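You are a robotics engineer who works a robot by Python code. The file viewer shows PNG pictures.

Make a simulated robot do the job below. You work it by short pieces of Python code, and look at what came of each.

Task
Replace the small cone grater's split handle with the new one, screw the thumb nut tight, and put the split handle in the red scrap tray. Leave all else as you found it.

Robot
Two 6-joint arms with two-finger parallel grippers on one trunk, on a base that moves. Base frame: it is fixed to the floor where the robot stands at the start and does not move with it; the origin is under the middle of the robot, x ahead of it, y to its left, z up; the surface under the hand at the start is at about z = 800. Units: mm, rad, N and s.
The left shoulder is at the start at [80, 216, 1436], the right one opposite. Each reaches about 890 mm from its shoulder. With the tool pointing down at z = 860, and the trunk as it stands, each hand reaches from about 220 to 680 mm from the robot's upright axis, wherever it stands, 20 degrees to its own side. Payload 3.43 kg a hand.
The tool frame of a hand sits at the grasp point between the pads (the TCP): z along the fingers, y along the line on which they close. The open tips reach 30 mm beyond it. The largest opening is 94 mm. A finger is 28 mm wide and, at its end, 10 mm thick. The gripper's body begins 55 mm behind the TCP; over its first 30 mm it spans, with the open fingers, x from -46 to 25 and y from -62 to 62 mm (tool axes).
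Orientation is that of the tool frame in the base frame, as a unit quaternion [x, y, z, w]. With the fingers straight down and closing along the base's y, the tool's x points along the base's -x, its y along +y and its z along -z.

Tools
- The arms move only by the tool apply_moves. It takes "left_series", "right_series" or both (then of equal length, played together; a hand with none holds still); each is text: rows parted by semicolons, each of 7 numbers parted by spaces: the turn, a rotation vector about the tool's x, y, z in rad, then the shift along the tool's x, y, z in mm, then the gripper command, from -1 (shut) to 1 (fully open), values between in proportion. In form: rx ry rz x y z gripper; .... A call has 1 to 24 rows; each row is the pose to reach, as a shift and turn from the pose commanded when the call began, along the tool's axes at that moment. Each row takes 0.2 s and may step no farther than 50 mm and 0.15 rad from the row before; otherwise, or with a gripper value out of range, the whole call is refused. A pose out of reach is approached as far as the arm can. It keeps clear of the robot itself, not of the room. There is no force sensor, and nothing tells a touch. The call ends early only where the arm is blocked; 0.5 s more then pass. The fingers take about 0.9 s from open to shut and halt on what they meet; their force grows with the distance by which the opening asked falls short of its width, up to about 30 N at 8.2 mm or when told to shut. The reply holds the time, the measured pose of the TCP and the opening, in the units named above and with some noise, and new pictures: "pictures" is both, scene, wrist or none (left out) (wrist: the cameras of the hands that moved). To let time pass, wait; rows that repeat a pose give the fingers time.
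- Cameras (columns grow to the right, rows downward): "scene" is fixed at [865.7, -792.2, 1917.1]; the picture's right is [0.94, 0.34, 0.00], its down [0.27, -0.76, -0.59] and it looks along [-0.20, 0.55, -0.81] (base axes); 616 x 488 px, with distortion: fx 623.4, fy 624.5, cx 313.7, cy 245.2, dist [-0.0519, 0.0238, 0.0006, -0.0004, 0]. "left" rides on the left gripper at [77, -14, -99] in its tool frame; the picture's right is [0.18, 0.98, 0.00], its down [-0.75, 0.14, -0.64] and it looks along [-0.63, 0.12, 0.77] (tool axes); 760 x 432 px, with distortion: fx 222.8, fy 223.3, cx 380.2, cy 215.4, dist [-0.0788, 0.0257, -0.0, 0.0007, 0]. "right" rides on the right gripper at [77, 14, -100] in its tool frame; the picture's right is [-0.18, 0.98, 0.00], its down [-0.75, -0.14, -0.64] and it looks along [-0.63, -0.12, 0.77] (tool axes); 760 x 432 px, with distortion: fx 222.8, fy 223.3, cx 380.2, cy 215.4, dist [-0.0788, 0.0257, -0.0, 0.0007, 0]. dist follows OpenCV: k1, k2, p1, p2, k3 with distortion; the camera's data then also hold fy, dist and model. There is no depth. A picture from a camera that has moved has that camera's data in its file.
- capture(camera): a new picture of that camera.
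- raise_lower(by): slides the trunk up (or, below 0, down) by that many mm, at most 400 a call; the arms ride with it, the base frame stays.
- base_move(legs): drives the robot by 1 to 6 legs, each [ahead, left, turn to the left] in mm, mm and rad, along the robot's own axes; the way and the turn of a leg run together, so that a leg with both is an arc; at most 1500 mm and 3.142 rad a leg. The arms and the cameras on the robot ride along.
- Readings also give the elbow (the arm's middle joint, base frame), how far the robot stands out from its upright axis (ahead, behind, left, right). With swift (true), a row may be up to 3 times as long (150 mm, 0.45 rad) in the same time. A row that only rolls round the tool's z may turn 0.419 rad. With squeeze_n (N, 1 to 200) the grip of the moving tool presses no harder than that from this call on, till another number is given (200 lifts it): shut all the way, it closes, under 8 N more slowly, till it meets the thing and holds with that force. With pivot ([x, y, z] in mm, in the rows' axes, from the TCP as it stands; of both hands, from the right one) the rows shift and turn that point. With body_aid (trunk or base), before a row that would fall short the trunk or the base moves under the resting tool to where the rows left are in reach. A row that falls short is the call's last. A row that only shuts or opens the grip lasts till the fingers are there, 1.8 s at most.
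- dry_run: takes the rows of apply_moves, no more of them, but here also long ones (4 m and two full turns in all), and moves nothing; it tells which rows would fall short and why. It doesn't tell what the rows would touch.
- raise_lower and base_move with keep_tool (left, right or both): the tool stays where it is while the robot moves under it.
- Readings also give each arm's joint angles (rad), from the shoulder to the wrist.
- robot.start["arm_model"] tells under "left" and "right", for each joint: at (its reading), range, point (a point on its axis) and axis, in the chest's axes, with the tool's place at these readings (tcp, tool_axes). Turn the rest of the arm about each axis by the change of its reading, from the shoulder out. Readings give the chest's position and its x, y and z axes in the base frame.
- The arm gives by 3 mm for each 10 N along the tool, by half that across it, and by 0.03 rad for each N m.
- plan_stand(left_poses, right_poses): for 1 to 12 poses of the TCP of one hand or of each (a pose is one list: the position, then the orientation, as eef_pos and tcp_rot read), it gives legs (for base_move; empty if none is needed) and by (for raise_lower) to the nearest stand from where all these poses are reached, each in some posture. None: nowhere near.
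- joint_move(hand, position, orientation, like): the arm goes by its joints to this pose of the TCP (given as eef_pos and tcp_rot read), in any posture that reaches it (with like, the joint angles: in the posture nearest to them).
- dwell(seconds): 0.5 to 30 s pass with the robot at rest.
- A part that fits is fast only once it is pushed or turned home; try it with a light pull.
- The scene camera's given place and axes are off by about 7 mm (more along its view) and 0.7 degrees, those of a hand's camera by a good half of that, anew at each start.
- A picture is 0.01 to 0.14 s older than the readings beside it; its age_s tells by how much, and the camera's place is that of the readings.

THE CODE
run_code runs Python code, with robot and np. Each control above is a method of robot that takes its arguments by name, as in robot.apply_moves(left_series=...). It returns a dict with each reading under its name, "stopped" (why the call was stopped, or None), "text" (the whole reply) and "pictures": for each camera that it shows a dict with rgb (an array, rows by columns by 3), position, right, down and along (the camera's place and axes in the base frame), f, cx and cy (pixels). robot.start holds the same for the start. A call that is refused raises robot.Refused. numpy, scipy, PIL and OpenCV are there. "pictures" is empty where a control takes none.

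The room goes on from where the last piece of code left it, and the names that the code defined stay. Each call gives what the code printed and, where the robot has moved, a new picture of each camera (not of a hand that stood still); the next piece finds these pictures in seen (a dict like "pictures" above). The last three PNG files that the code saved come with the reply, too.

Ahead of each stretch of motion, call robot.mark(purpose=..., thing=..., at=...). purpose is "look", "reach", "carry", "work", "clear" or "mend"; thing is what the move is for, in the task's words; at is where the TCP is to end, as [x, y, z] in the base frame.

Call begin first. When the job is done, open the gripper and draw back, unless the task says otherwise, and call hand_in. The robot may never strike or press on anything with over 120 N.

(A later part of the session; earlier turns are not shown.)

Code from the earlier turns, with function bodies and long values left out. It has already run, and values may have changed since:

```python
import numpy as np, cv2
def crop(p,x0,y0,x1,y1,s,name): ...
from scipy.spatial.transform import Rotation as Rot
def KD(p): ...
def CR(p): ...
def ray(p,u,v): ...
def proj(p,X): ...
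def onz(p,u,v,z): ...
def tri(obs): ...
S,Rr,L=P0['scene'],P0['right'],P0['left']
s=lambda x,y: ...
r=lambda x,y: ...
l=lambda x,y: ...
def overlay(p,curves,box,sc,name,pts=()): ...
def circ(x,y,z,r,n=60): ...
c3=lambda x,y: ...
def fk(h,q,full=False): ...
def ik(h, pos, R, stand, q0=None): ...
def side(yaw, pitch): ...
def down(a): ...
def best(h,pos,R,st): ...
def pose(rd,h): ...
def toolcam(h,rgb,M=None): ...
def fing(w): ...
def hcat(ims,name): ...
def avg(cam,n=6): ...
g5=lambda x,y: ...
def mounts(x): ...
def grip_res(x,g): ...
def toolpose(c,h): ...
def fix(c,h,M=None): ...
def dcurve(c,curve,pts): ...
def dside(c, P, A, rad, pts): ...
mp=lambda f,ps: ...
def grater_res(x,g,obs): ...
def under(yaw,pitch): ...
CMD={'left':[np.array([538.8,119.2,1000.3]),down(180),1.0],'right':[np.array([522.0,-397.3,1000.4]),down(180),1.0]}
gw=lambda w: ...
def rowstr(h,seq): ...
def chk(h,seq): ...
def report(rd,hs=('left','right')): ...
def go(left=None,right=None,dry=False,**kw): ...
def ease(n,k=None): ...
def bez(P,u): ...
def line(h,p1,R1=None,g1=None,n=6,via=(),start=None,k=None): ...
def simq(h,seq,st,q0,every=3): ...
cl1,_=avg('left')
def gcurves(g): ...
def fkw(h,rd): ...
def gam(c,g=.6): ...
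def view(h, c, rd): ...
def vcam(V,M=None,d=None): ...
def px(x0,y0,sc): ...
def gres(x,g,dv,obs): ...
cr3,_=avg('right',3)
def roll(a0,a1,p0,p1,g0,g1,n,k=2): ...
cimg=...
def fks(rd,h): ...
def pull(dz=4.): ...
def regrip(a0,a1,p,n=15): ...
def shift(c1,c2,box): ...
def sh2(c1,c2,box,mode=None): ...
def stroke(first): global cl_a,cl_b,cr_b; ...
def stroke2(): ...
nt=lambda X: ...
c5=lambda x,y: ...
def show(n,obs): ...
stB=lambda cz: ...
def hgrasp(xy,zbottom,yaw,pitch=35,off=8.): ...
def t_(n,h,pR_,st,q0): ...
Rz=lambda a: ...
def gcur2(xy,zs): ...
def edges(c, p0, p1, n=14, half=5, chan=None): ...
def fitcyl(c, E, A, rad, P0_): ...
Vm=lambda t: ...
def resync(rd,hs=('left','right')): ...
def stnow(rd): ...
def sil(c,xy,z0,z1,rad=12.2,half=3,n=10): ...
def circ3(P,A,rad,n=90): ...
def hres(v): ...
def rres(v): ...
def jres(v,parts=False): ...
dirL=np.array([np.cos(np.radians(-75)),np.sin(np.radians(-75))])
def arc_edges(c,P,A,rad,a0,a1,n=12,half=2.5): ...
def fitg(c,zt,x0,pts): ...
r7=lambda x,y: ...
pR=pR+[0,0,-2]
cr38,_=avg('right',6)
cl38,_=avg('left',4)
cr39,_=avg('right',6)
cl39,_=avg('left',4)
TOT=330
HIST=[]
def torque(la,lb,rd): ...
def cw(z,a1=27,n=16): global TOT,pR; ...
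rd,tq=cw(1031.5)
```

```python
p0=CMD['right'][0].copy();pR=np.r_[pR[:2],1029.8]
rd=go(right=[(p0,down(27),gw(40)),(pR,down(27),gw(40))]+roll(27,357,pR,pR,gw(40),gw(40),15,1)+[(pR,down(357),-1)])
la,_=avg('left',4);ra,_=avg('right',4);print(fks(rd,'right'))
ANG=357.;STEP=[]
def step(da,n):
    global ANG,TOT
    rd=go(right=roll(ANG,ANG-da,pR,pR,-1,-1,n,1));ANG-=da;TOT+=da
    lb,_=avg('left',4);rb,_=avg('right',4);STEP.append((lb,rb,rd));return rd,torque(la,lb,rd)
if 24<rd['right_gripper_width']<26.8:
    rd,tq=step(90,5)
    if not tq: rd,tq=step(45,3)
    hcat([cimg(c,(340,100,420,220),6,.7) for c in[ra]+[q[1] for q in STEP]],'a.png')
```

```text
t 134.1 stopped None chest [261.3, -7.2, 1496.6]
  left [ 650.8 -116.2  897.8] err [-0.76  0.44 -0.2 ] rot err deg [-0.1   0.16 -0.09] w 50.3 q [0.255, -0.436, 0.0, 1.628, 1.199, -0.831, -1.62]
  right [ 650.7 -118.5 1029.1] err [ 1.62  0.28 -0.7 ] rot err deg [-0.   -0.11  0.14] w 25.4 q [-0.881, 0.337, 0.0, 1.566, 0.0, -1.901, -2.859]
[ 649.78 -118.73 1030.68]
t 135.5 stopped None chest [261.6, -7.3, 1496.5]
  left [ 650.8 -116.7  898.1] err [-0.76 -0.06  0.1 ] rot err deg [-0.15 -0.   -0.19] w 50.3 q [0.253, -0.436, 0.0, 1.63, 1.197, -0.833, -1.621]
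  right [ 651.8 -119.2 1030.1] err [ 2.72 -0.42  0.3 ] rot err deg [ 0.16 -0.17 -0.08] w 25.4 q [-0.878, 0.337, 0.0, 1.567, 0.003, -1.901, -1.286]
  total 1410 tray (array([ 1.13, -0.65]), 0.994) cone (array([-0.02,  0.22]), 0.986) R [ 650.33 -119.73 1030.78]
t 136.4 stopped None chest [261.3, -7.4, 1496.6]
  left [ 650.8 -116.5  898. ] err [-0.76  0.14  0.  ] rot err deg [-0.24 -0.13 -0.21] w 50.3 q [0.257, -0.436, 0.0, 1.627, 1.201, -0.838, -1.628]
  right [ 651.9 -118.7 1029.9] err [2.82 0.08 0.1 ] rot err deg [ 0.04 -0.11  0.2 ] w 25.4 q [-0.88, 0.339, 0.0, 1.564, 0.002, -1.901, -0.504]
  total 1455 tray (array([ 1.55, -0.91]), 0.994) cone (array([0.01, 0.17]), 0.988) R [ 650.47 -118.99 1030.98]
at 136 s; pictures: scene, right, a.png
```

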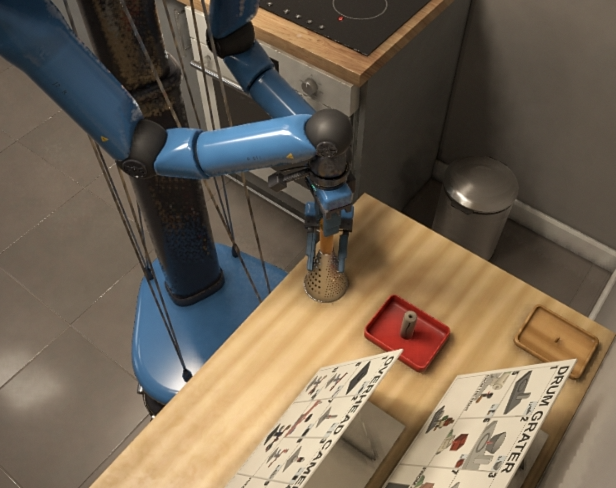

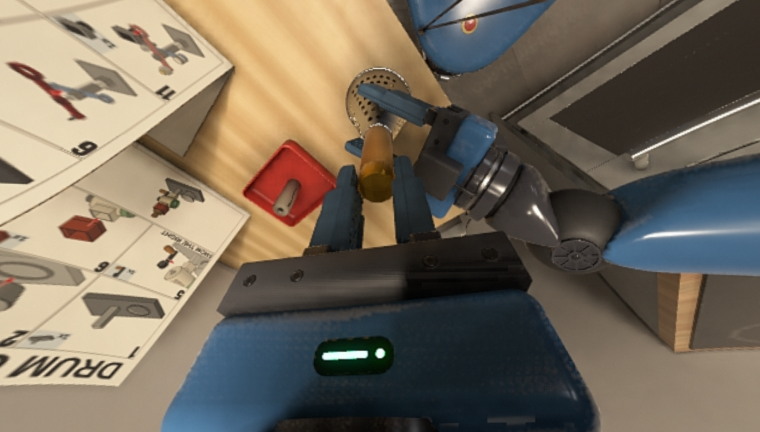

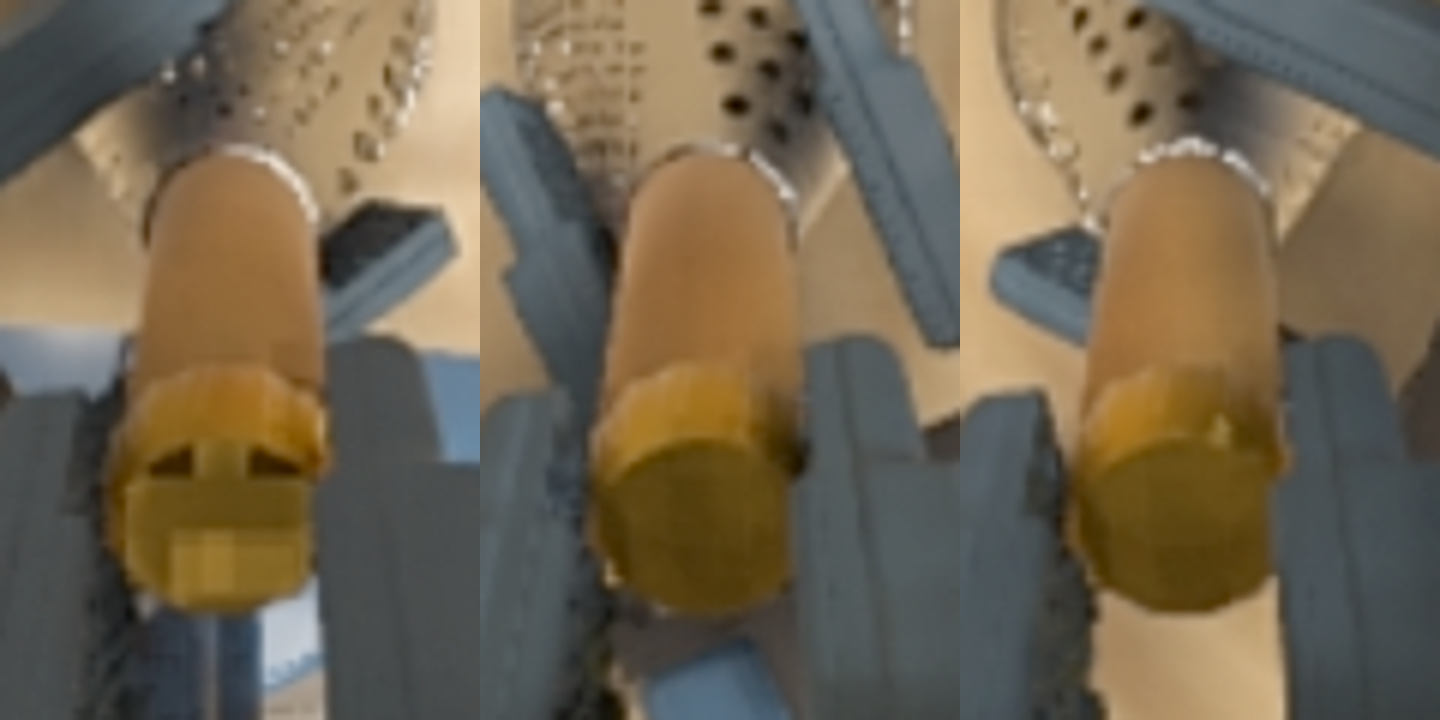

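```python
for i in range(3):
    lprev=STEP[-1][0]
    rd,tq=step(30,2)
    lag=np.degrees(Rot.from_matrix(pose(rd,'right')[1]@CMD['right'][1].T).as_rotvec()[2])
    a=sh2(la,STEP[-1][0],(460,105,600,175));b=sh2(la,STEP[-1][0],(350,20,460,150))
    if rd['stopped'] or a is None or b is None or abs(a[0][0])>2.8 or abs(b[0][0])>1.2 or lag>.55 or abs(rd['right_gripper_width']-25.4)>.45: break
hcat([cimg(q[1],(340,100,420,220),5,.7) for q in STEP[1:]],'a.png')
hcat([cimg(la,(300,0,620,270),3),cimg(STEP[-1][0],(300,0,620,270),3)],'b.png')
```

```text
t 137.2 stopped None chest [261.6, -7.4, 1496.5]
  left [ 649.7 -117.7  898.2] err [-1.86 -1.06  0.2 ] rot err deg [-0.13 -0.11 -0.69] w 50.3 q [0.258, -0.436, 0.0, 1.628, 1.197, -0.843, -1.63]
  right [ 649.8 -119.4 1030.8] err [ 0.72 -0.62  1.  ] rot err deg [-0.1  -0.13  0.29] w 25.4 q [-0.883, 0.337, 0.0, 1.567, -0.002, -1.902, 0.021]
  total 1485 tray (array([ 2.47, -0.71]), 0.992) cone (array([ 0.18, -0.16]), 0.987) R [ 649.74 -118.58 1030.78]
t 137.9 stopped None chest [261.6, -7.4, 1496.6]
  left [ 649.7 -117.9  898.2] err [-1.86 -1.26  0.2 ] rot err deg [-0.05  0.08 -0.88] w 50.2 q [0.26, -0.435, 0.0, 1.628, 1.196, -0.846, -1.628]
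  right [ 649.5 -119.7 1030.7] err [ 0.42 -0.92  0.9 ] rot err deg [-0.02 -0.11  0.62] w 25.5 q [-0.881, 0.337, 0.0, 1.567, -0.002, -1.902, 0.539]
  total 1515 tray (array([ 3.16, -0.45]), 0.99) cone (array([ 0.32, -0.23]), 0.98) R [ 649.92 -119.42 1030.9 ]
at 138 s; pictures: scene, right, a.png, b.png
```

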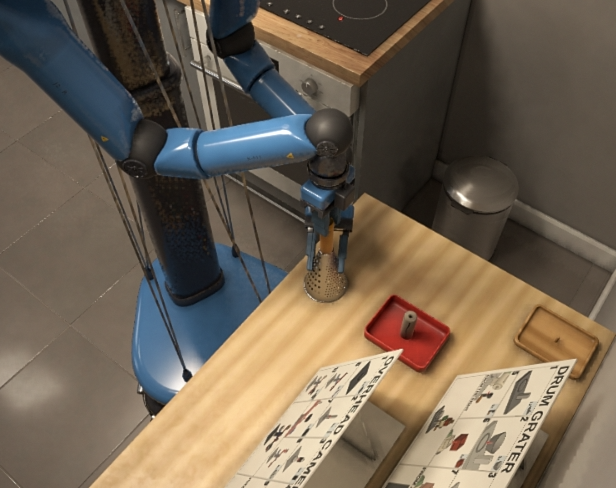

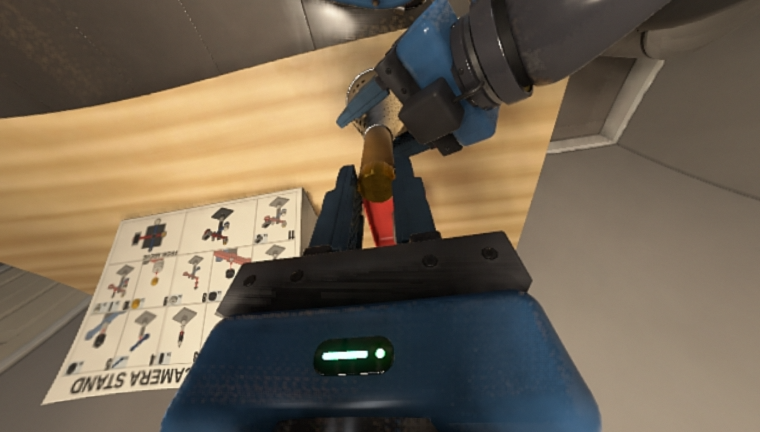

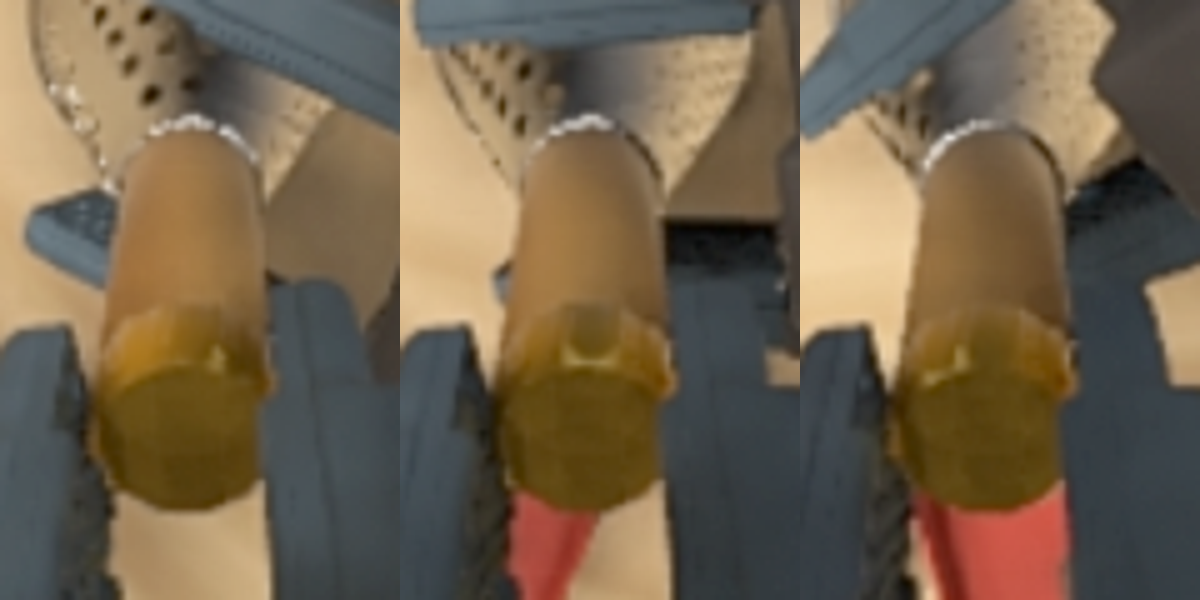

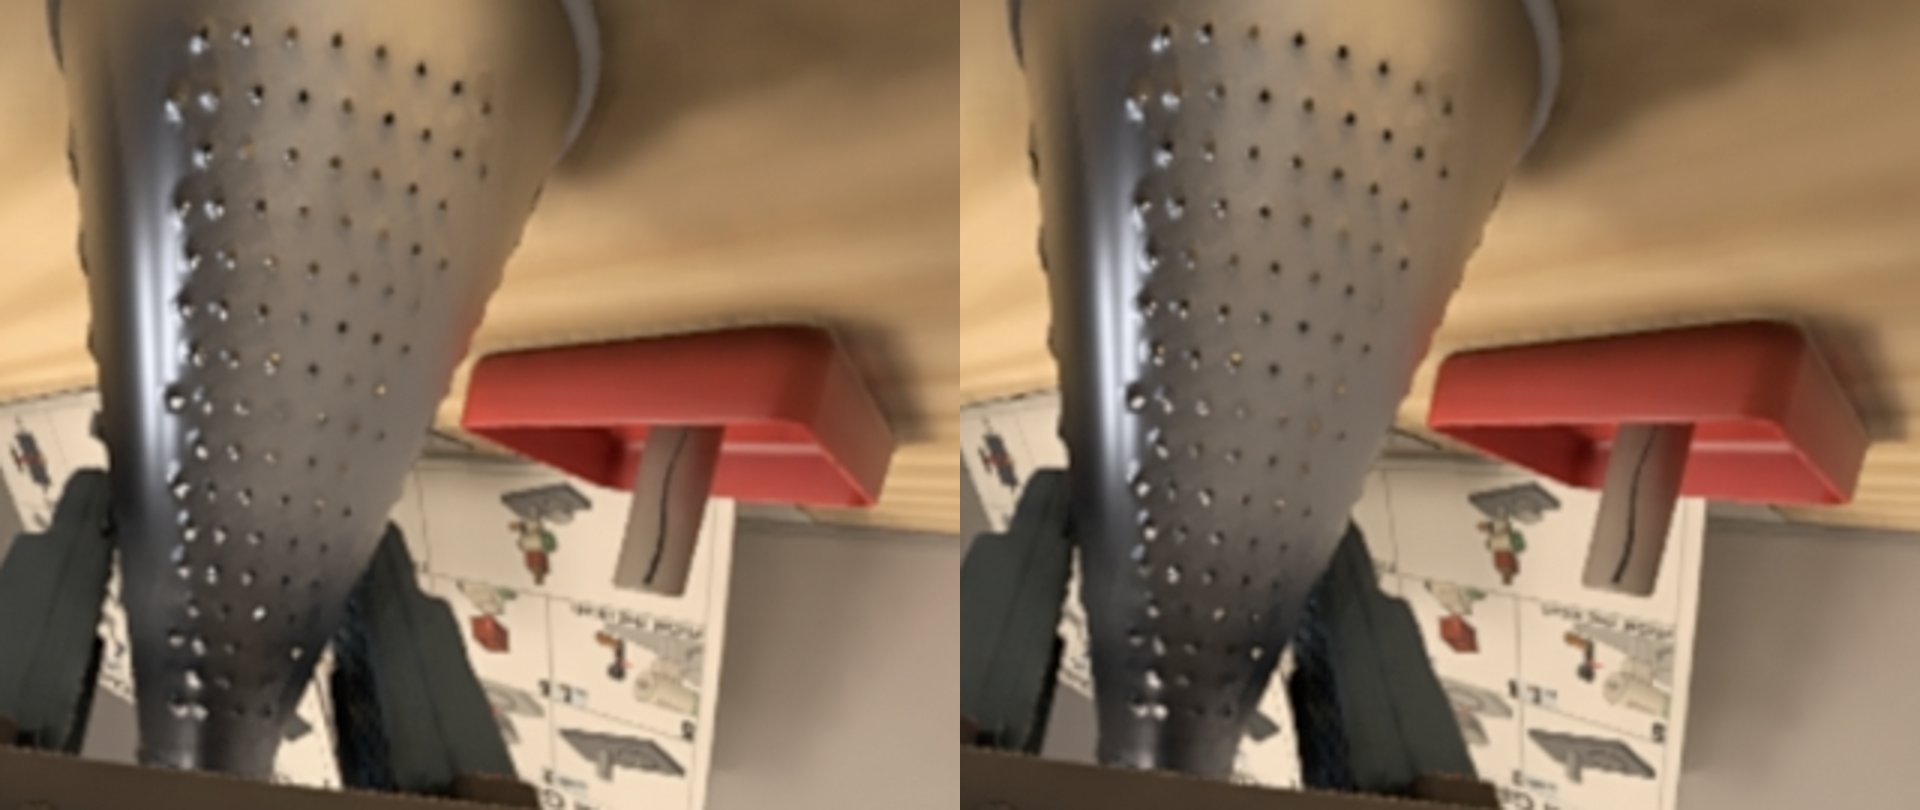

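```python
rd,tq=step(15,2)
hcat([cimg(q[1],(350,150,405,210),10,.6) for q in STEP[-3:]],'a.png')
```

```text
t 138.8 stopped None chest [261.5, -7.4, 1496.6]
  left [ 650.  -118.1  898.2] err [-1.56 -1.46  0.2 ] rot err deg [-0.06  0.16 -0.74] w 50.2 q [0.26, -0.433, 0.0, 1.627, 1.196, -0.85, -1.627]
  right [ 649.5 -119.5 1030.9] err [ 0.42 -0.72  1.1 ] rot err deg [ 0.11 -0.03  0.73] w 25.6 q [-0.88, 0.339, 0.0, 1.564, 0.002, -1.902, 0.794]
  total 1530 tray (array([ 3.44, -0.28]), 0.988) cone (array([ 0.44, -0.23]), 0.975) R [ 650.29 -118.99 1030.93]
at 139 s; pictures: scene, right, a.png
```

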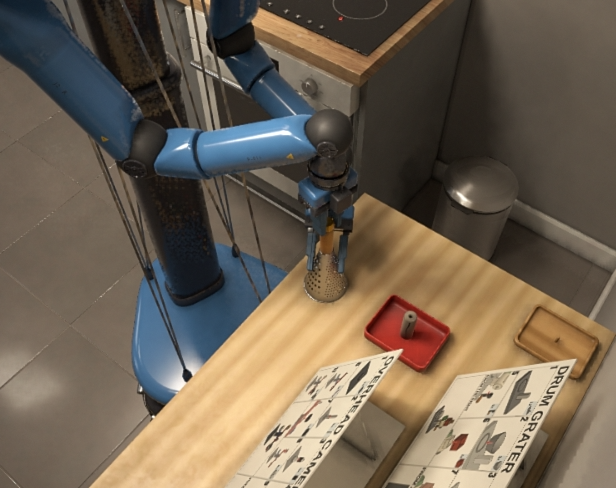

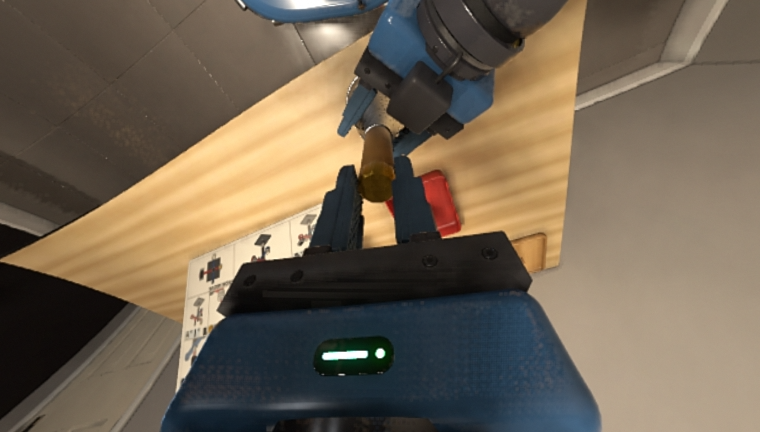

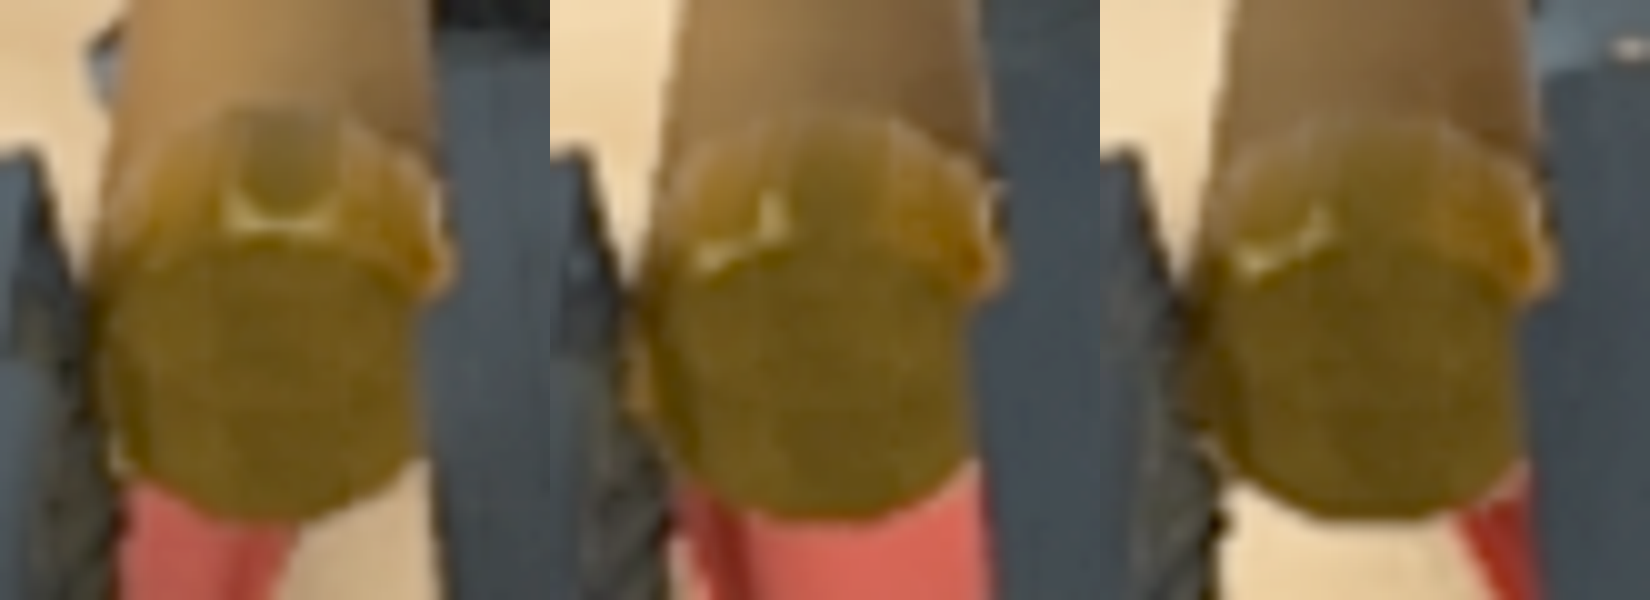

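```python
for i in range(3):
    rd,tq=step(20,2)
    lag=np.degrees(Rot.from_matrix(pose(rd,'right')[1]@CMD['right'][1].T).as_rotvec()[2])
    b=sh2(la,STEP[-1][0],(350,20,460,150))
    if rd['stopped'] or b is None or abs(b[0][0])>1.8 or lag>1.3 or abs(rd['right_gripper_width']-25.5)>.45: break
hcat([cimg(q[1],(350,150,405,210),8,.6) for q in STEP[-4:]],'a.png')
```

```text
t 139.7 stopped None chest [261.2, -7.2, 1496.6]
  left [ 649.8 -118.   898.3] err [-1.76 -1.36  0.3 ] rot err deg [-0.33 -0.01 -0.48] w 50.2 q [0.258, -0.433, 0.0, 1.627, 1.199, -0.845, -1.628]
  right [ 651.  -119.3 1030.1] err [ 1.92 -0.52  0.3 ] rot err deg [ 0.21 -0.1   0.28] w 26.2 q [-0.878, 0.337, 0.0, 1.567, 0.003, -1.902, 1.152]
  total 1550 tray (array([ 2.93, -0.5 ]), 0.99) cone (array([ 0.54, -0.2 ]), 0.973) R [ 649.71 -119.65 1031.01]
at 140 s; pictures: scene, right, a.png
```

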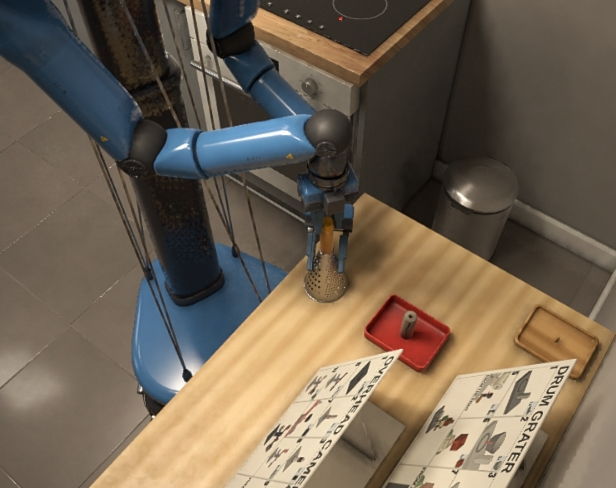

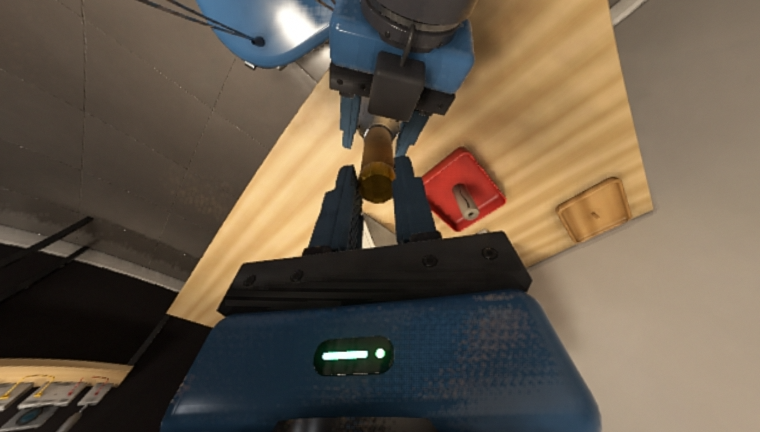

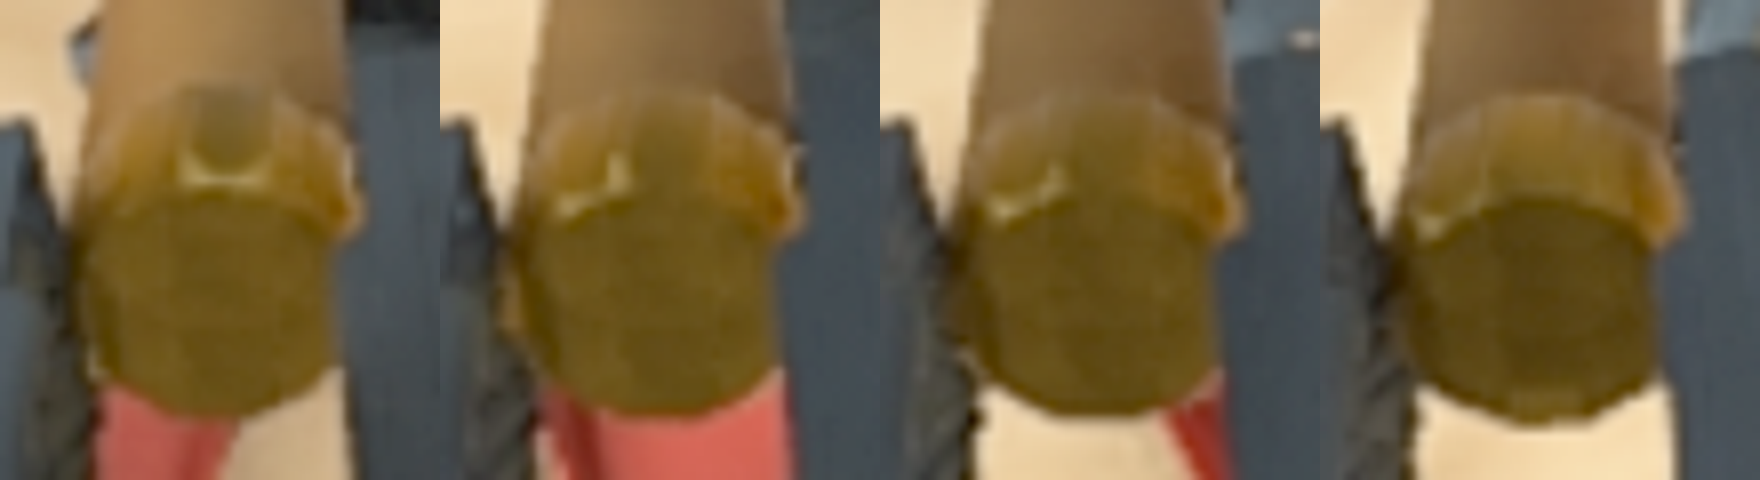

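```python
pr,Rr0,_=CMD['right'];pl,Rl0,_=CMD['left']
Rend=Rot.from_rotvec(np.radians(25)*np.array([0.1,-0.995,0])).as_matrix()@Rr0
pend=np.array([560,-215,1060.])
r0=(pr,Rr0,gw(56))
upR=[(pr+[0,0,d],Rr0,gw(56)) for d in(4,12,21)]
rv=Rot.from_matrix(Rr0.T@Rend).as_rotvec()
Rseq=upR+[(bez([upR[-1][0],upR[-1][0]+[-12,-12,16],pend],u),Rr0@Rot.from_rotvec(rv*u).as_matrix(),gw(56+38*u)) for u in(.14,.3,.46,.61,.75,.87,.96,1)]
l0=(pl,Rl0,gw(80))
Lseq=[l0]*3+line('left',pl-125*Rl0[:,2]+[0,0,10],Rl0,1.0,n=8,start=l0,k=2)
simq('right',Rseq,stnow(rd),rd['right_joint angles'],2);simq('left',Lseq,stnow(rd),rd['left_joint angles'],3)
d_=go(Lseq,Rseq,dry=True)
if 'every row' in d_['text']:
    robot.mark(purpose='clear',thing='thumb nut and cone grater',at=[float(v) for v in pend])
    rd=go(right=[r0])
    rd=go(Lseq,Rseq)
    cl40,_=avg('left',8);cr40,_=avg('right',6);sc40,_=avg('scene',10);V40l=view('left',cl40,rd)
    hcat([cimg(S,(295,205,365,310),8),cimg(sc40,(295,205,365,310),8)],'a.png')
    hcat([cimg(cl1,(330,130,420,270),7,.7),cimg(cl40,(330,110,420,250),7,.7)],'b.png')
```

```text
0 [ 649.08 -118.78 1033.8 ] [-0.88  0.34  0.    1.57  0.   -1.91  1.16] 0.0 elbow [ 346. -191. 1167.] wrist [ 649. -119. 1239.]
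2 [ 649.08 -118.78 1050.8 ] [-0.88  0.35  0.    1.61  0.   -1.96  1.16] 0.0 elbow [ 350. -190. 1169.] wrist [ 649. -119. 1256.]
4 [ 636.02 -132.48 1058.35] [-0.87  0.24  0.    1.79 -0.02 -1.9   1.14] 0.0 elbow [ 316. -200. 1154.] wrist [ 610. -135. 1262.]
6 [ 610.22 -160.29 1061.84] [-0.82  0.09  0.    1.98 -0.02 -1.81  1.09] 0.0 elbow [ 265. -215. 1139.] wrist [ 557. -166. 1260.]
8 [ 578.94 -194.32 1061.38] [-0.73 -0.07  0.    2.14  0.01 -1.69  1.01] 0.0 elbow [ 208. -226. 1133.] wrist [ 503. -202. 1252.]
10 [ 560. -215. 1060.] [-0.66 -0.16  0.    2.2   0.04 -1.61  0.95] 0.0 elbow [ 175. -228. 1133.] wrist [ 474. -224. 1246.]
0 [ 651.56 -116.64  898.  ] [ 0.26 -0.43  0.    1.62  1.2  -0.83 -1.62] 0.0 elbow [ 345.  162. 1152.] wrist [ 606.   55. 1000.]
3 [ 650.01 -110.83  902.03] [ 0.29 -0.45  0.    1.65  1.19 -0.86 -1.63] 0.0 elbow [ 340.  160. 1154.] wrist [ 604.   61. 1004.]
6 [637.56 -64.35 934.25] [ 0.58 -0.54  0.    1.81  1.12 -1.14 -1.68] 0.0 elbow [ 300.  128. 1167.] wrist [ 592.  107. 1037.]
9 [625.1  -17.88 966.47] [ 0.93 -0.59  0.    1.94  1.05 -1.48 -1.78] 0.0 elbow [ 290.   68. 1175.] wrist [ 579.  154. 1069.]
10 [623.55 -12.07 970.5 ] [ 0.98 -0.6   0.    1.95  1.04 -1.53 -1.79] 0.0 elbow [ 292.   60. 1176.] wrist [ 578.  159. 1073.]
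left 11 (np.float64(21.7), 0)
right 11 (np.float64(23.3), 0.07)
left hand would fall short: row 6, 7, 8, 9, 10, 11 (row 6: the arm would meet the robot's body; short by 25.0 mm and 0.0 rad; the last pose is in reach with the trunk moved by -700.0 mm; with body_aid the robot looks for a place from which the rows are in reach)
at 140 s; pictures: scene
```

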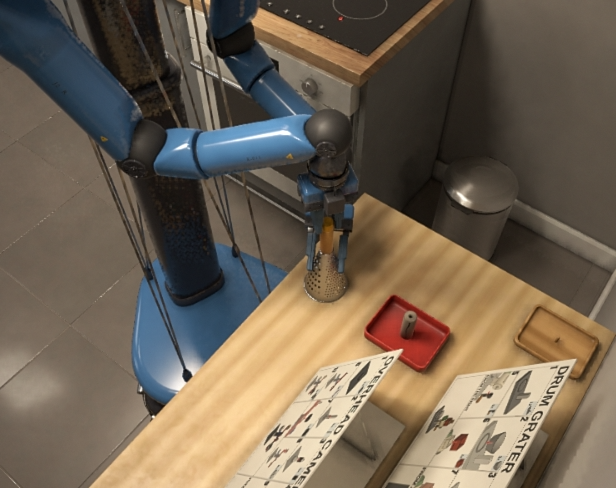

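```python
axl=pl[:2]+2.5*dirL
def lret(u):
    yaw=-75-32*(1-(1-u)**1.6);d=2.5+108*u;y=np.radians(yaw)
    return (np.r_[axl-d*np.array([np.cos(y),np.sin(y)]),pl[2]+68*u],under(yaw,30),gw(80+14*u))
Lseq=[l0]*2+[lret(u) for u in ease(9,2)]
simq('left',Lseq,stnow(rd),rd['left_joint angles'],2)
d_=go(Lseq,Rseq,dry=True)
if 'every row' in d_['text']:
    robot.mark(purpose='clear',thing='thumb nut and cone grater',at=[float(v) for v in pend])
    rd=go(right=[r0])
    rd=go(Lseq,Rseq)
    cl40,_=avg('left',8);cr40,_=avg('right',6);sc40,_=avg('scene',10);V40l=view('left',cl40,rd)
    hcat([cimg(S,(295,205,365,310),8),cimg(sc40,(295,205,365,310),8)],'a.png')
    hcat([cimg(cl1,(330,130,420,270),7,.7),cimg(cl40,(330,110,420,250),7,.7)],'b.png')
```

```text
code65:4: RuntimeWarning: invalid value encountered in scalar power
  yaw=-75-32*(1-(1-u)**1.6);d=2.5+108*u;y=np.radians(yaw)
0 [ 651.56 -116.64  898.  ] [ 0.26 -0.43  0.    1.62  1.2  -0.83 -1.62] 0.0 elbow [ 345.  162. 1152.] wrist [ 606.   55. 1000.]
2 [ 650.54 -111.59  901.24] [ 0.31 -0.43  0.    1.63  1.18 -0.92 -1.65] 0.0 elbow [ 344.  156. 1152.] wrist [ 612.   62. 1004.]
4 [651.23 -85.71 917.43] [ 0.52 -0.38  0.    1.66  1.1  -1.29 -1.75] 0.0 elbow [ 355.  130. 1147.] wrist [ 646.   92. 1020.]
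6 [661.98 -55.58 936.86] [ 0.66 -0.29  0.    1.66  1.03 -1.61 -1.83] 0.0 elbow [ 385.  116. 1139.] wrist [ 689.  120. 1039.]
8 [677.74 -27.47 956.29] [ 0.74 -0.21  0.    1.66  0.99 -1.82 -1.87] 0.0 elbow [ 416.  113. 1134.] wrist [ 725.  144. 1059.]
numpy/linalg/_linalg.py:2431: RuntimeWarning: invalid value encountered in det
  r = _umath_linalg.det(a, signature=signature)
Traceback (most recent call last):
  File "code65", line 7, in <module>
    simq('left',Lseq,stnow(rd),rd['left_joint angles'],2)
    ~~~~^^^^^^^^^^^^^^^^^^^^^^^^^^^^^^^^^^^^^^^^^^^^^^^^^
  File "code9", line 55, in simq
    q,e,pts=ik(h,p,R,st,q)
            ~~^^^^^^^^^^^^
  File "code4", line 34, in ik
    s_=least_squares(f,x0,bounds=(rg[:,0],rg[:,1]),max_nfev=80)
  File "code4", line 32, in f
    return np.r_[p-pl,200*Rot.from_matrix(Rr_@Rl.T).as_rotvec()]
                          ~~~~~~~~~~~~~~~^^^^^^^^^^
numpy.linalg.LinAlgError: SVD did not converge
at 140 s; pictures: none, as the robot has not moved
```

```python
Lseq=[l0]*2+[lret(min(1.,u)) for u in ease(9,2)]
simq('left',Lseq,stnow(rd),rd['left_joint angles'],5)
d_=go(Lseq,Rseq,dry=True)
if 'every row' in d_['text']:
    robot.mark(purpose='clear',thing='thumb nut and cone grater',at=[float(v) for v in pend])
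    rd=go(right=[r0])
    rd=go(Lseq,Rseq)
    cl40,_=avg('left',8);cr40,_=avg('right',6);sc40,_=avg('scene',10);V40l=view('left',cl40,rd)
    hcat([cimg(S,(295,205,365,310),8),cimg(sc40,(295,205,365,310),8)],'a.png')
    hcat([cimg(cl1,(330,130,420,270),7,.7),cimg(cl40,(330,110,420,250),7,.7)],'b.png')
```

```text
0 [ 651.56 -116.64  898.  ] [ 0.26 -0.43  0.    1.62  1.2  -0.83 -1.62] 0.0 elbow [ 345.  162. 1152.] wrist [ 606.   55. 1000.]
5 [655.56 -70.38 927.14] [ 0.6  -0.34  0.    1.66  1.06 -1.47 -1.79] 0.0 elbow [ 369.  121. 1143.] wrist [ 668.  107. 1030.]
10 [684.52 -13.38 966.  ] [ 0.79 -0.18  0.    1.66  0.98 -1.9  -1.88] 0.0 elbow [ 426.  113. 1134.] wrist [ 736.  156. 1068.]
left 11 (np.float64(18.9), 0.11)
right 11 (np.float64(23.3), 0.07)
left hand would fall short: row 4, 5, 6, 7, 8, 9, 10, 11 (row 4: the arm would meet the robot's body; short by 4.0 mm and 0.017 rad; another posture of the arm reaches the last pose; with body_aid the robot looks for a place from which the rows are in reach)
at 140 s; pictures: scene
```

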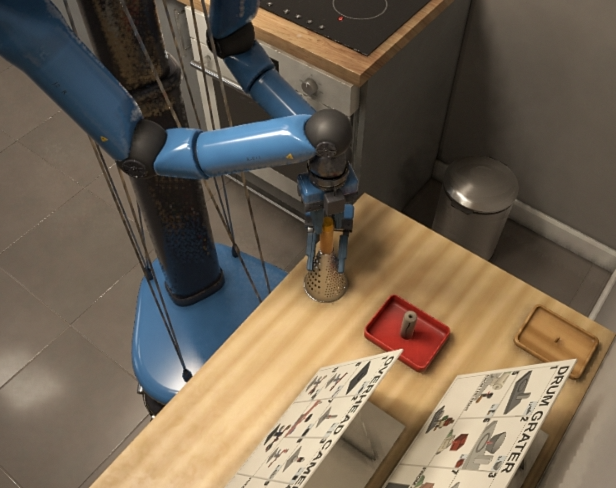

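```python
Lend=np.array([725,-85,1085.])
Lseq=[l0]*3+line('left',Lend,under(-75,33),1.0,n=14,via=[pl+[-2,8,110],pl+[-4,14,215]],start=l0,k=3)
simq('left',Lseq,stnow(rd),rd['left_joint angles'],3)
def clear_g(p,R,w):
    pts=[p+R@[x,s_*(w/2+e),z] for x in(-14,0,14) for s_ in(-1,1) for e in(0,12) for z in np.arange(-50,31,10)]+[p+R@[x,y,z] for x in np.linspace(-46,25,6) for y in np.linspace(-62,62,13) for z in(-55,-85)]+[p+R@[x,y,z] for x in(65,100) for y in(-32,4) for z in(-88,-125)]
    out=[]
    for q in pts:
        rr=np.linalg.norm(q[:2]-[650.5,-119]);rg=14.2 if q[2]>927 else 14+(927-q[2])*.26
        out.append(np.hypot(max(0,rr-rg),max(0,q[2]-1015)))
    return round(min(out))
print([clear_g(p,R,(g+1)*47.1) for p,R,g in Lseq])
Rs2=Rseq+[Rseq[-1]]*(len(Lseq)-len(Rseq))
print([round(np.linalg.norm(a[0]-b[0])) for a,b in zip(Lseq,Rs2)])
d_=go(Lseq,Rseq,dry=True)
```

```text
0 [ 651.56 -116.64  898.  ] [ 0.26 -0.43  0.    1.62  1.2  -0.83 -1.62] 0.0 elbow [ 345.  162. 1152.] wrist [ 606.   55. 1000.]
3 [ 651.43 -116.09  905.49] [ 0.26 -0.44  0.    1.66  1.18 -0.84 -1.59] 0.0 elbow [ 342.  163. 1153.] wrist [ 606.   55. 1008.]
6 [ 651.13 -111.33  970.72] [ 0.28 -0.51  0.    1.92  1.03 -0.95 -1.38] 0.0 elbow [ 318.  169. 1163.] wrist [ 606.   59. 1075.]
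9 [ 658.49 -104.43 1043.25] [ 0.33 -0.53  0.    2.17  0.91 -1.12 -1.18] 0.0 elbow [ 310.  165. 1166.] wrist [ 613.   64. 1150.]
12 [ 683.58  -95.38 1084.98] [ 0.41 -0.46  0.    2.27  0.88 -1.3  -1.09] 0.0 elbow [ 330.  147. 1156.] wrist [ 639.   72. 1195.]
15 [ 719.84  -86.18 1086.7 ] [ 0.48 -0.36  0.    2.21  0.89 -1.39 -1.09] 0.0 elbow [ 365.  132. 1144.] wrist [ 675.   80. 1198.]
16 [ 725.  -85. 1085.] [ 0.49 -0.34  0.    2.2   0.89 -1.4  -1.1 ] 0.0 elbow [ 369.  130. 1143.] wrist [ 681.   81. 1197.]
[12, 12, 12, 13, 14, 15, 25, 24, 22, 18, 22, 33, 42, 46, 46, 44, 43]
[136, 144, 153, 150, 140, 125, 111, 110, 122, 140, 154, 163, 174, 187, 199, 207, 212]
left 17 (np.float64(28.4), 0.005)
right 17 (np.float64(23.3), 0.07)
left hand would fall short: row 9, 10, 11, 12, 13, 14, 15, 16, 17 (row 9: the arm would meet the robot's body; short by 17.0 mm and 0.0 rad; the last pose is in reach with the trunk moved by -50.0 mm; with body_aid the robot looks for a place from which the rows are in reach)
at 140 s; pictures: scene
```

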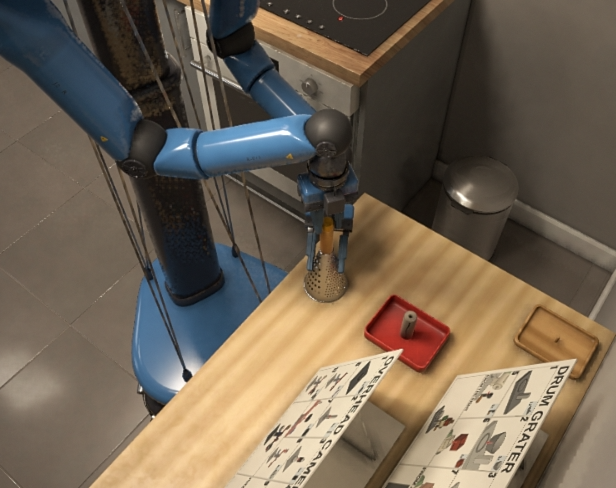

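```python
Lend=np.array([745,-125,1090.])
Lseq=[l0]*3+line('left',Lend,under(-62,33),1.0,n=14,via=[pl+[-2,2,110],pl+[-8,0,235]],start=l0,k=3)
simq('left',Lseq,stnow(rd),rd['left_joint angles'],3)
print([clear_g(p,R,(g+1)*47.1) for p,R,g in Lseq])
print([round(np.linalg.norm(a[0]-b[0])) for a,b in zip(Lseq,Rs2)])
d_=go(Lseq,Rseq,dry=True)
```

```text
0 [ 651.56 -116.64  898.  ] [ 0.26 -0.43  0.    1.62  1.2  -0.83 -1.62] 0.0 elbow [ 345.  162. 1152.] wrist [ 606.   55. 1000.]
3 [ 651.42 -116.51  905.52] [ 0.25 -0.44  0.    1.66  1.18 -0.83 -1.59] 0.0 elbow [ 342.  164. 1154.] wrist [ 605.   55. 1008.]
6 [ 650.89 -115.92  973.18] [ 0.22 -0.53  0.    1.94  1.   -0.86 -1.3 ] 0.0 elbow [ 317.  180. 1165.] wrist [ 597.   52. 1078.]
9 [ 659.49 -116.93 1051.38] [ 0.18 -0.56  0.    2.21  0.78 -0.94 -0.97] 0.0 elbow [ 310.  190. 1170.] wrist [ 596.   46. 1158.]
12 [ 691.18 -120.26 1095.43] [ 0.19 -0.48  0.    2.31  0.66 -1.05 -0.77] 0.0 elbow [ 334.  176. 1158.] wrist [ 618.   37. 1205.]
15 [ 738.25 -124.44 1092.67] [ 0.23 -0.36  0.    2.23  0.63 -1.09 -0.74] 0.0 elbow [ 371.  154. 1144.] wrist [ 658.   28. 1204.]
16 [ 745. -125. 1090.] [ 0.24 -0.34  0.    2.21  0.63 -1.09 -0.74] 0.0 elbow [ 376.  151. 1143.] wrist [ 664.   27. 1202.]
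[12, 12, 12, 13, 13, 13, 24, 26, 24, 26, 36, 48, 57, 64, 68, 70, 71]
[136, 144, 153, 150, 139, 124, 107, 104, 114, 131, 145, 154, 166, 180, 193, 203, 208]
left 17 (np.float64(29.8), 0.021)
right 17 (np.float64(23.3), 0.07)
every row is in reach
at 140 s; pictures: scene
```

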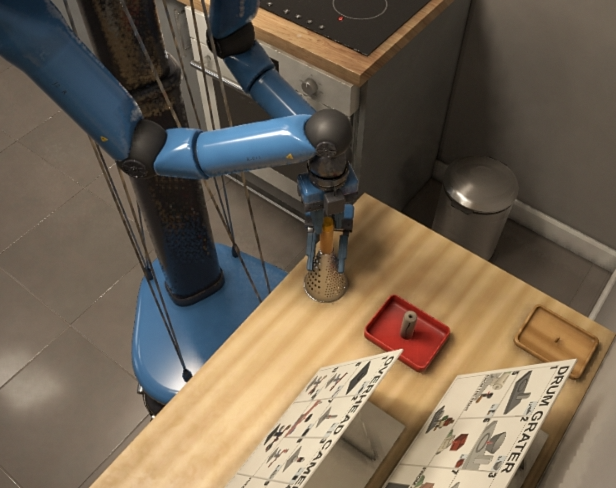

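```python
Lseq=[l0]*2+Lseq
d_=go(Lseq,Rseq,dry=True)
if 'every row' in d_['text']:
    robot.mark(purpose='clear',thing='thumb nut and cone grater',at=[float(v) for v in pend])
    rd=go(right=[r0])
    rd=go(Lseq,Rseq)
    cl40,_=avg('left',4);cr40,_=avg('right',8);sc40,_=avg('scene',10);V40r=view('right',cr40,rd)
    hcat([cimg(S,(295,205,365,310),8),cimg(sc40,(295,205,365,310),8)],'a.png')
    hcat([cimg(S,(350,280,616,420),3),cimg(sc40,(350,280,616,420),3)],'b.png')
```

```text
left 19 (np.float64(29.8), 0.021)
right 19 (np.float64(23.3), 0.07)
every row is in reach
t 140.5 stopped None chest [261.4, -7.2, 1496.6]
  left [ 650.  -117.4  898.1] err [-1.56 -0.76  0.1 ] rot err deg [-0.12  0.32  0.19] w 50.2 q [0.257, -0.436, 0.0, 1.628, 1.201, -0.833, -1.62]
  right [ 649.3 -120.  1030.8] err [ 0.22 -1.22  1.  ] rot err deg [ 0.21 -0.1  -0.23] w 55.7 q [-0.878, 0.337, 0.0, 1.571, 0.003, -1.904, 1.162]
t 144.8 stopped None chest [262.4, -6.7, 1495.9]
  left [ 746.4 -124.5 1090.5] err [1.4 0.5 0.5] rot err deg [-0.09 -0.14 -0.08] w 93.5 q [0.246, -0.344, 0.0, 2.213, 0.642, -1.087, -0.75]
  right [ 560.2 -215.5 1060.5] err [ 0.2 -0.5  0.5] rot err deg [-0.29  0.14  0.18] w 91.9 q [-0.661, -0.157, 0.0, 2.208, 0.031, -1.62, 0.948]
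at 145 s; pictures: scene, right, left, a.png, b.png
```

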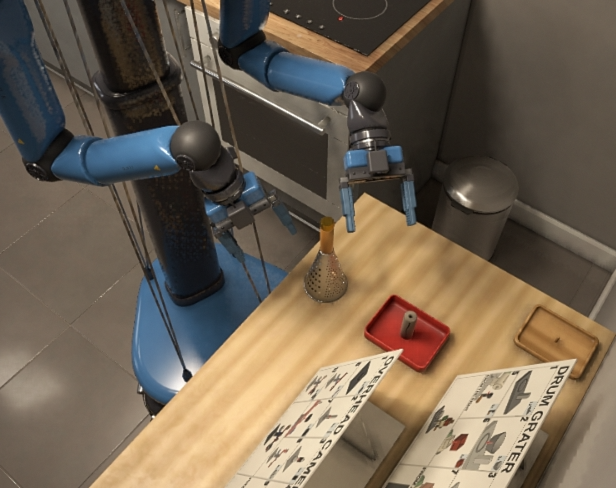

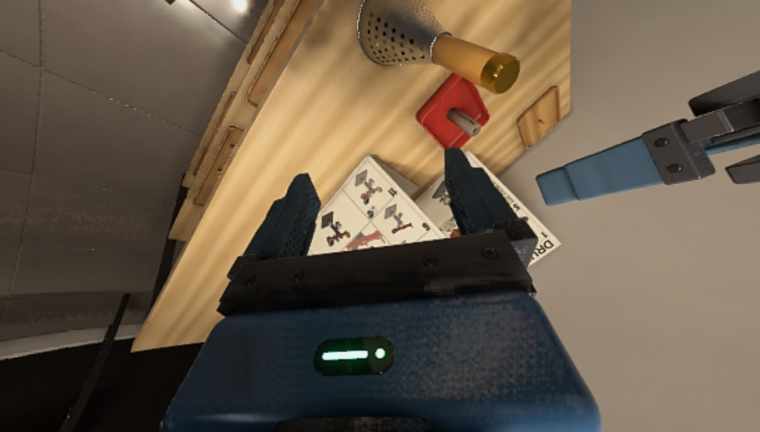

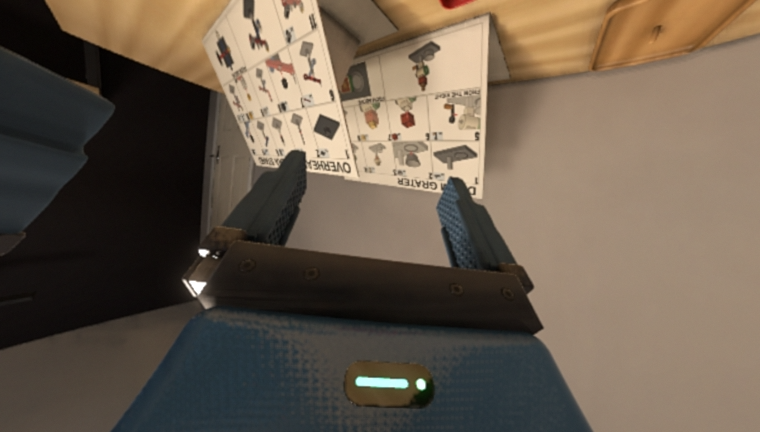

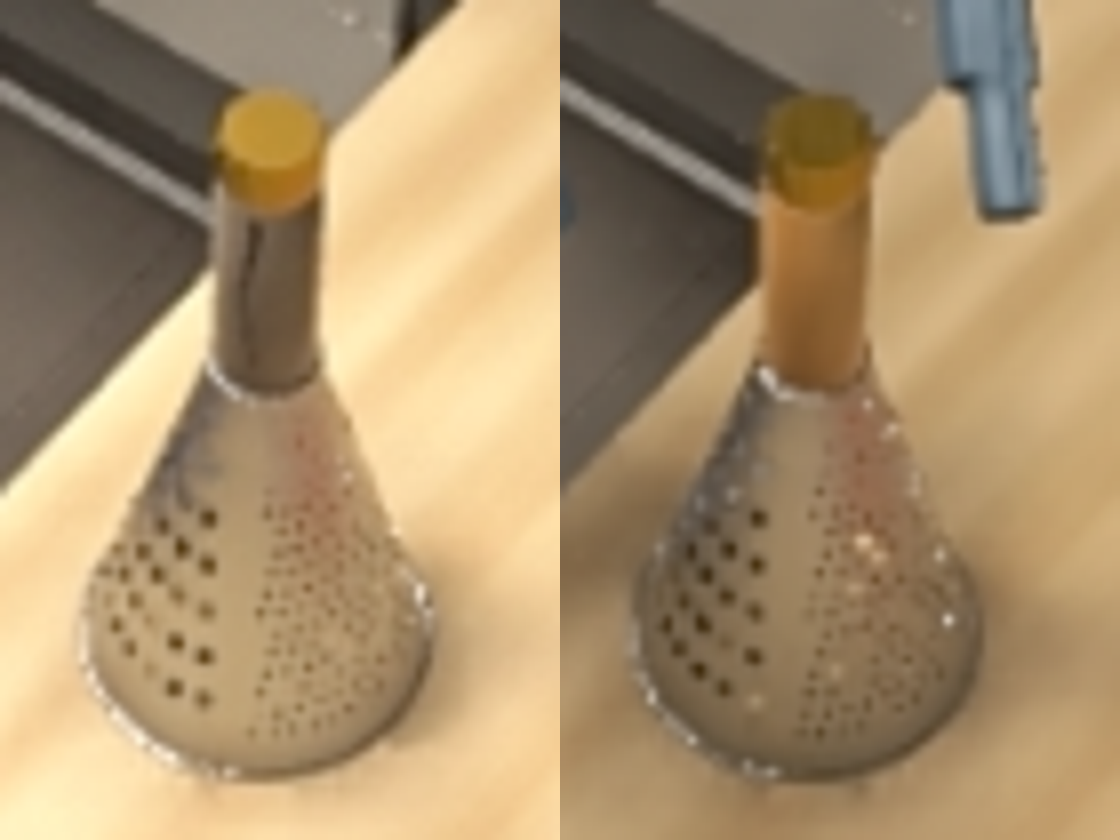

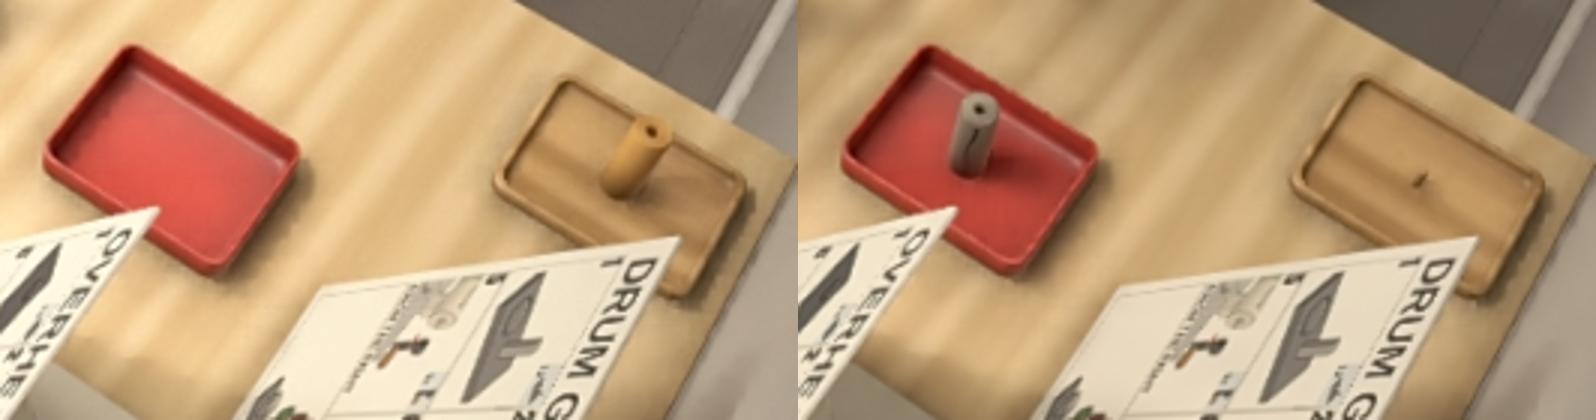

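```python
C=vcam(V40r)
overlay(gam(C,.75),[],(420,20,535,110),10,'a.png')
overlay(gam(C,.75),gcur2([650.3,-118.7],((926.8,13.7),(998.9,12.7),(1014.4,11.7))),(420,20,535,110),10,'b.png')
for nm,b in dict(grater=(302,285,352,306),red=(362,292,395,345),wood=(512,302,545,355),card1=(280,370,400,470),card2=(430,375,575,480)).items(): print(nm,sh2(S,sc40,b))
```

```text
grater (array([-3.47,  0.67]), 0.877)
red (array([ 0.05, -0.13]), 0.993)
wood (array([-0.15, -0.2 ]), 0.978)
card1 (array([ 0.05, -0.04]), 0.973)
card2 (array([ 0.03, -0.02]), 0.993)
at 145 s; pictures: a.png, b.png
```

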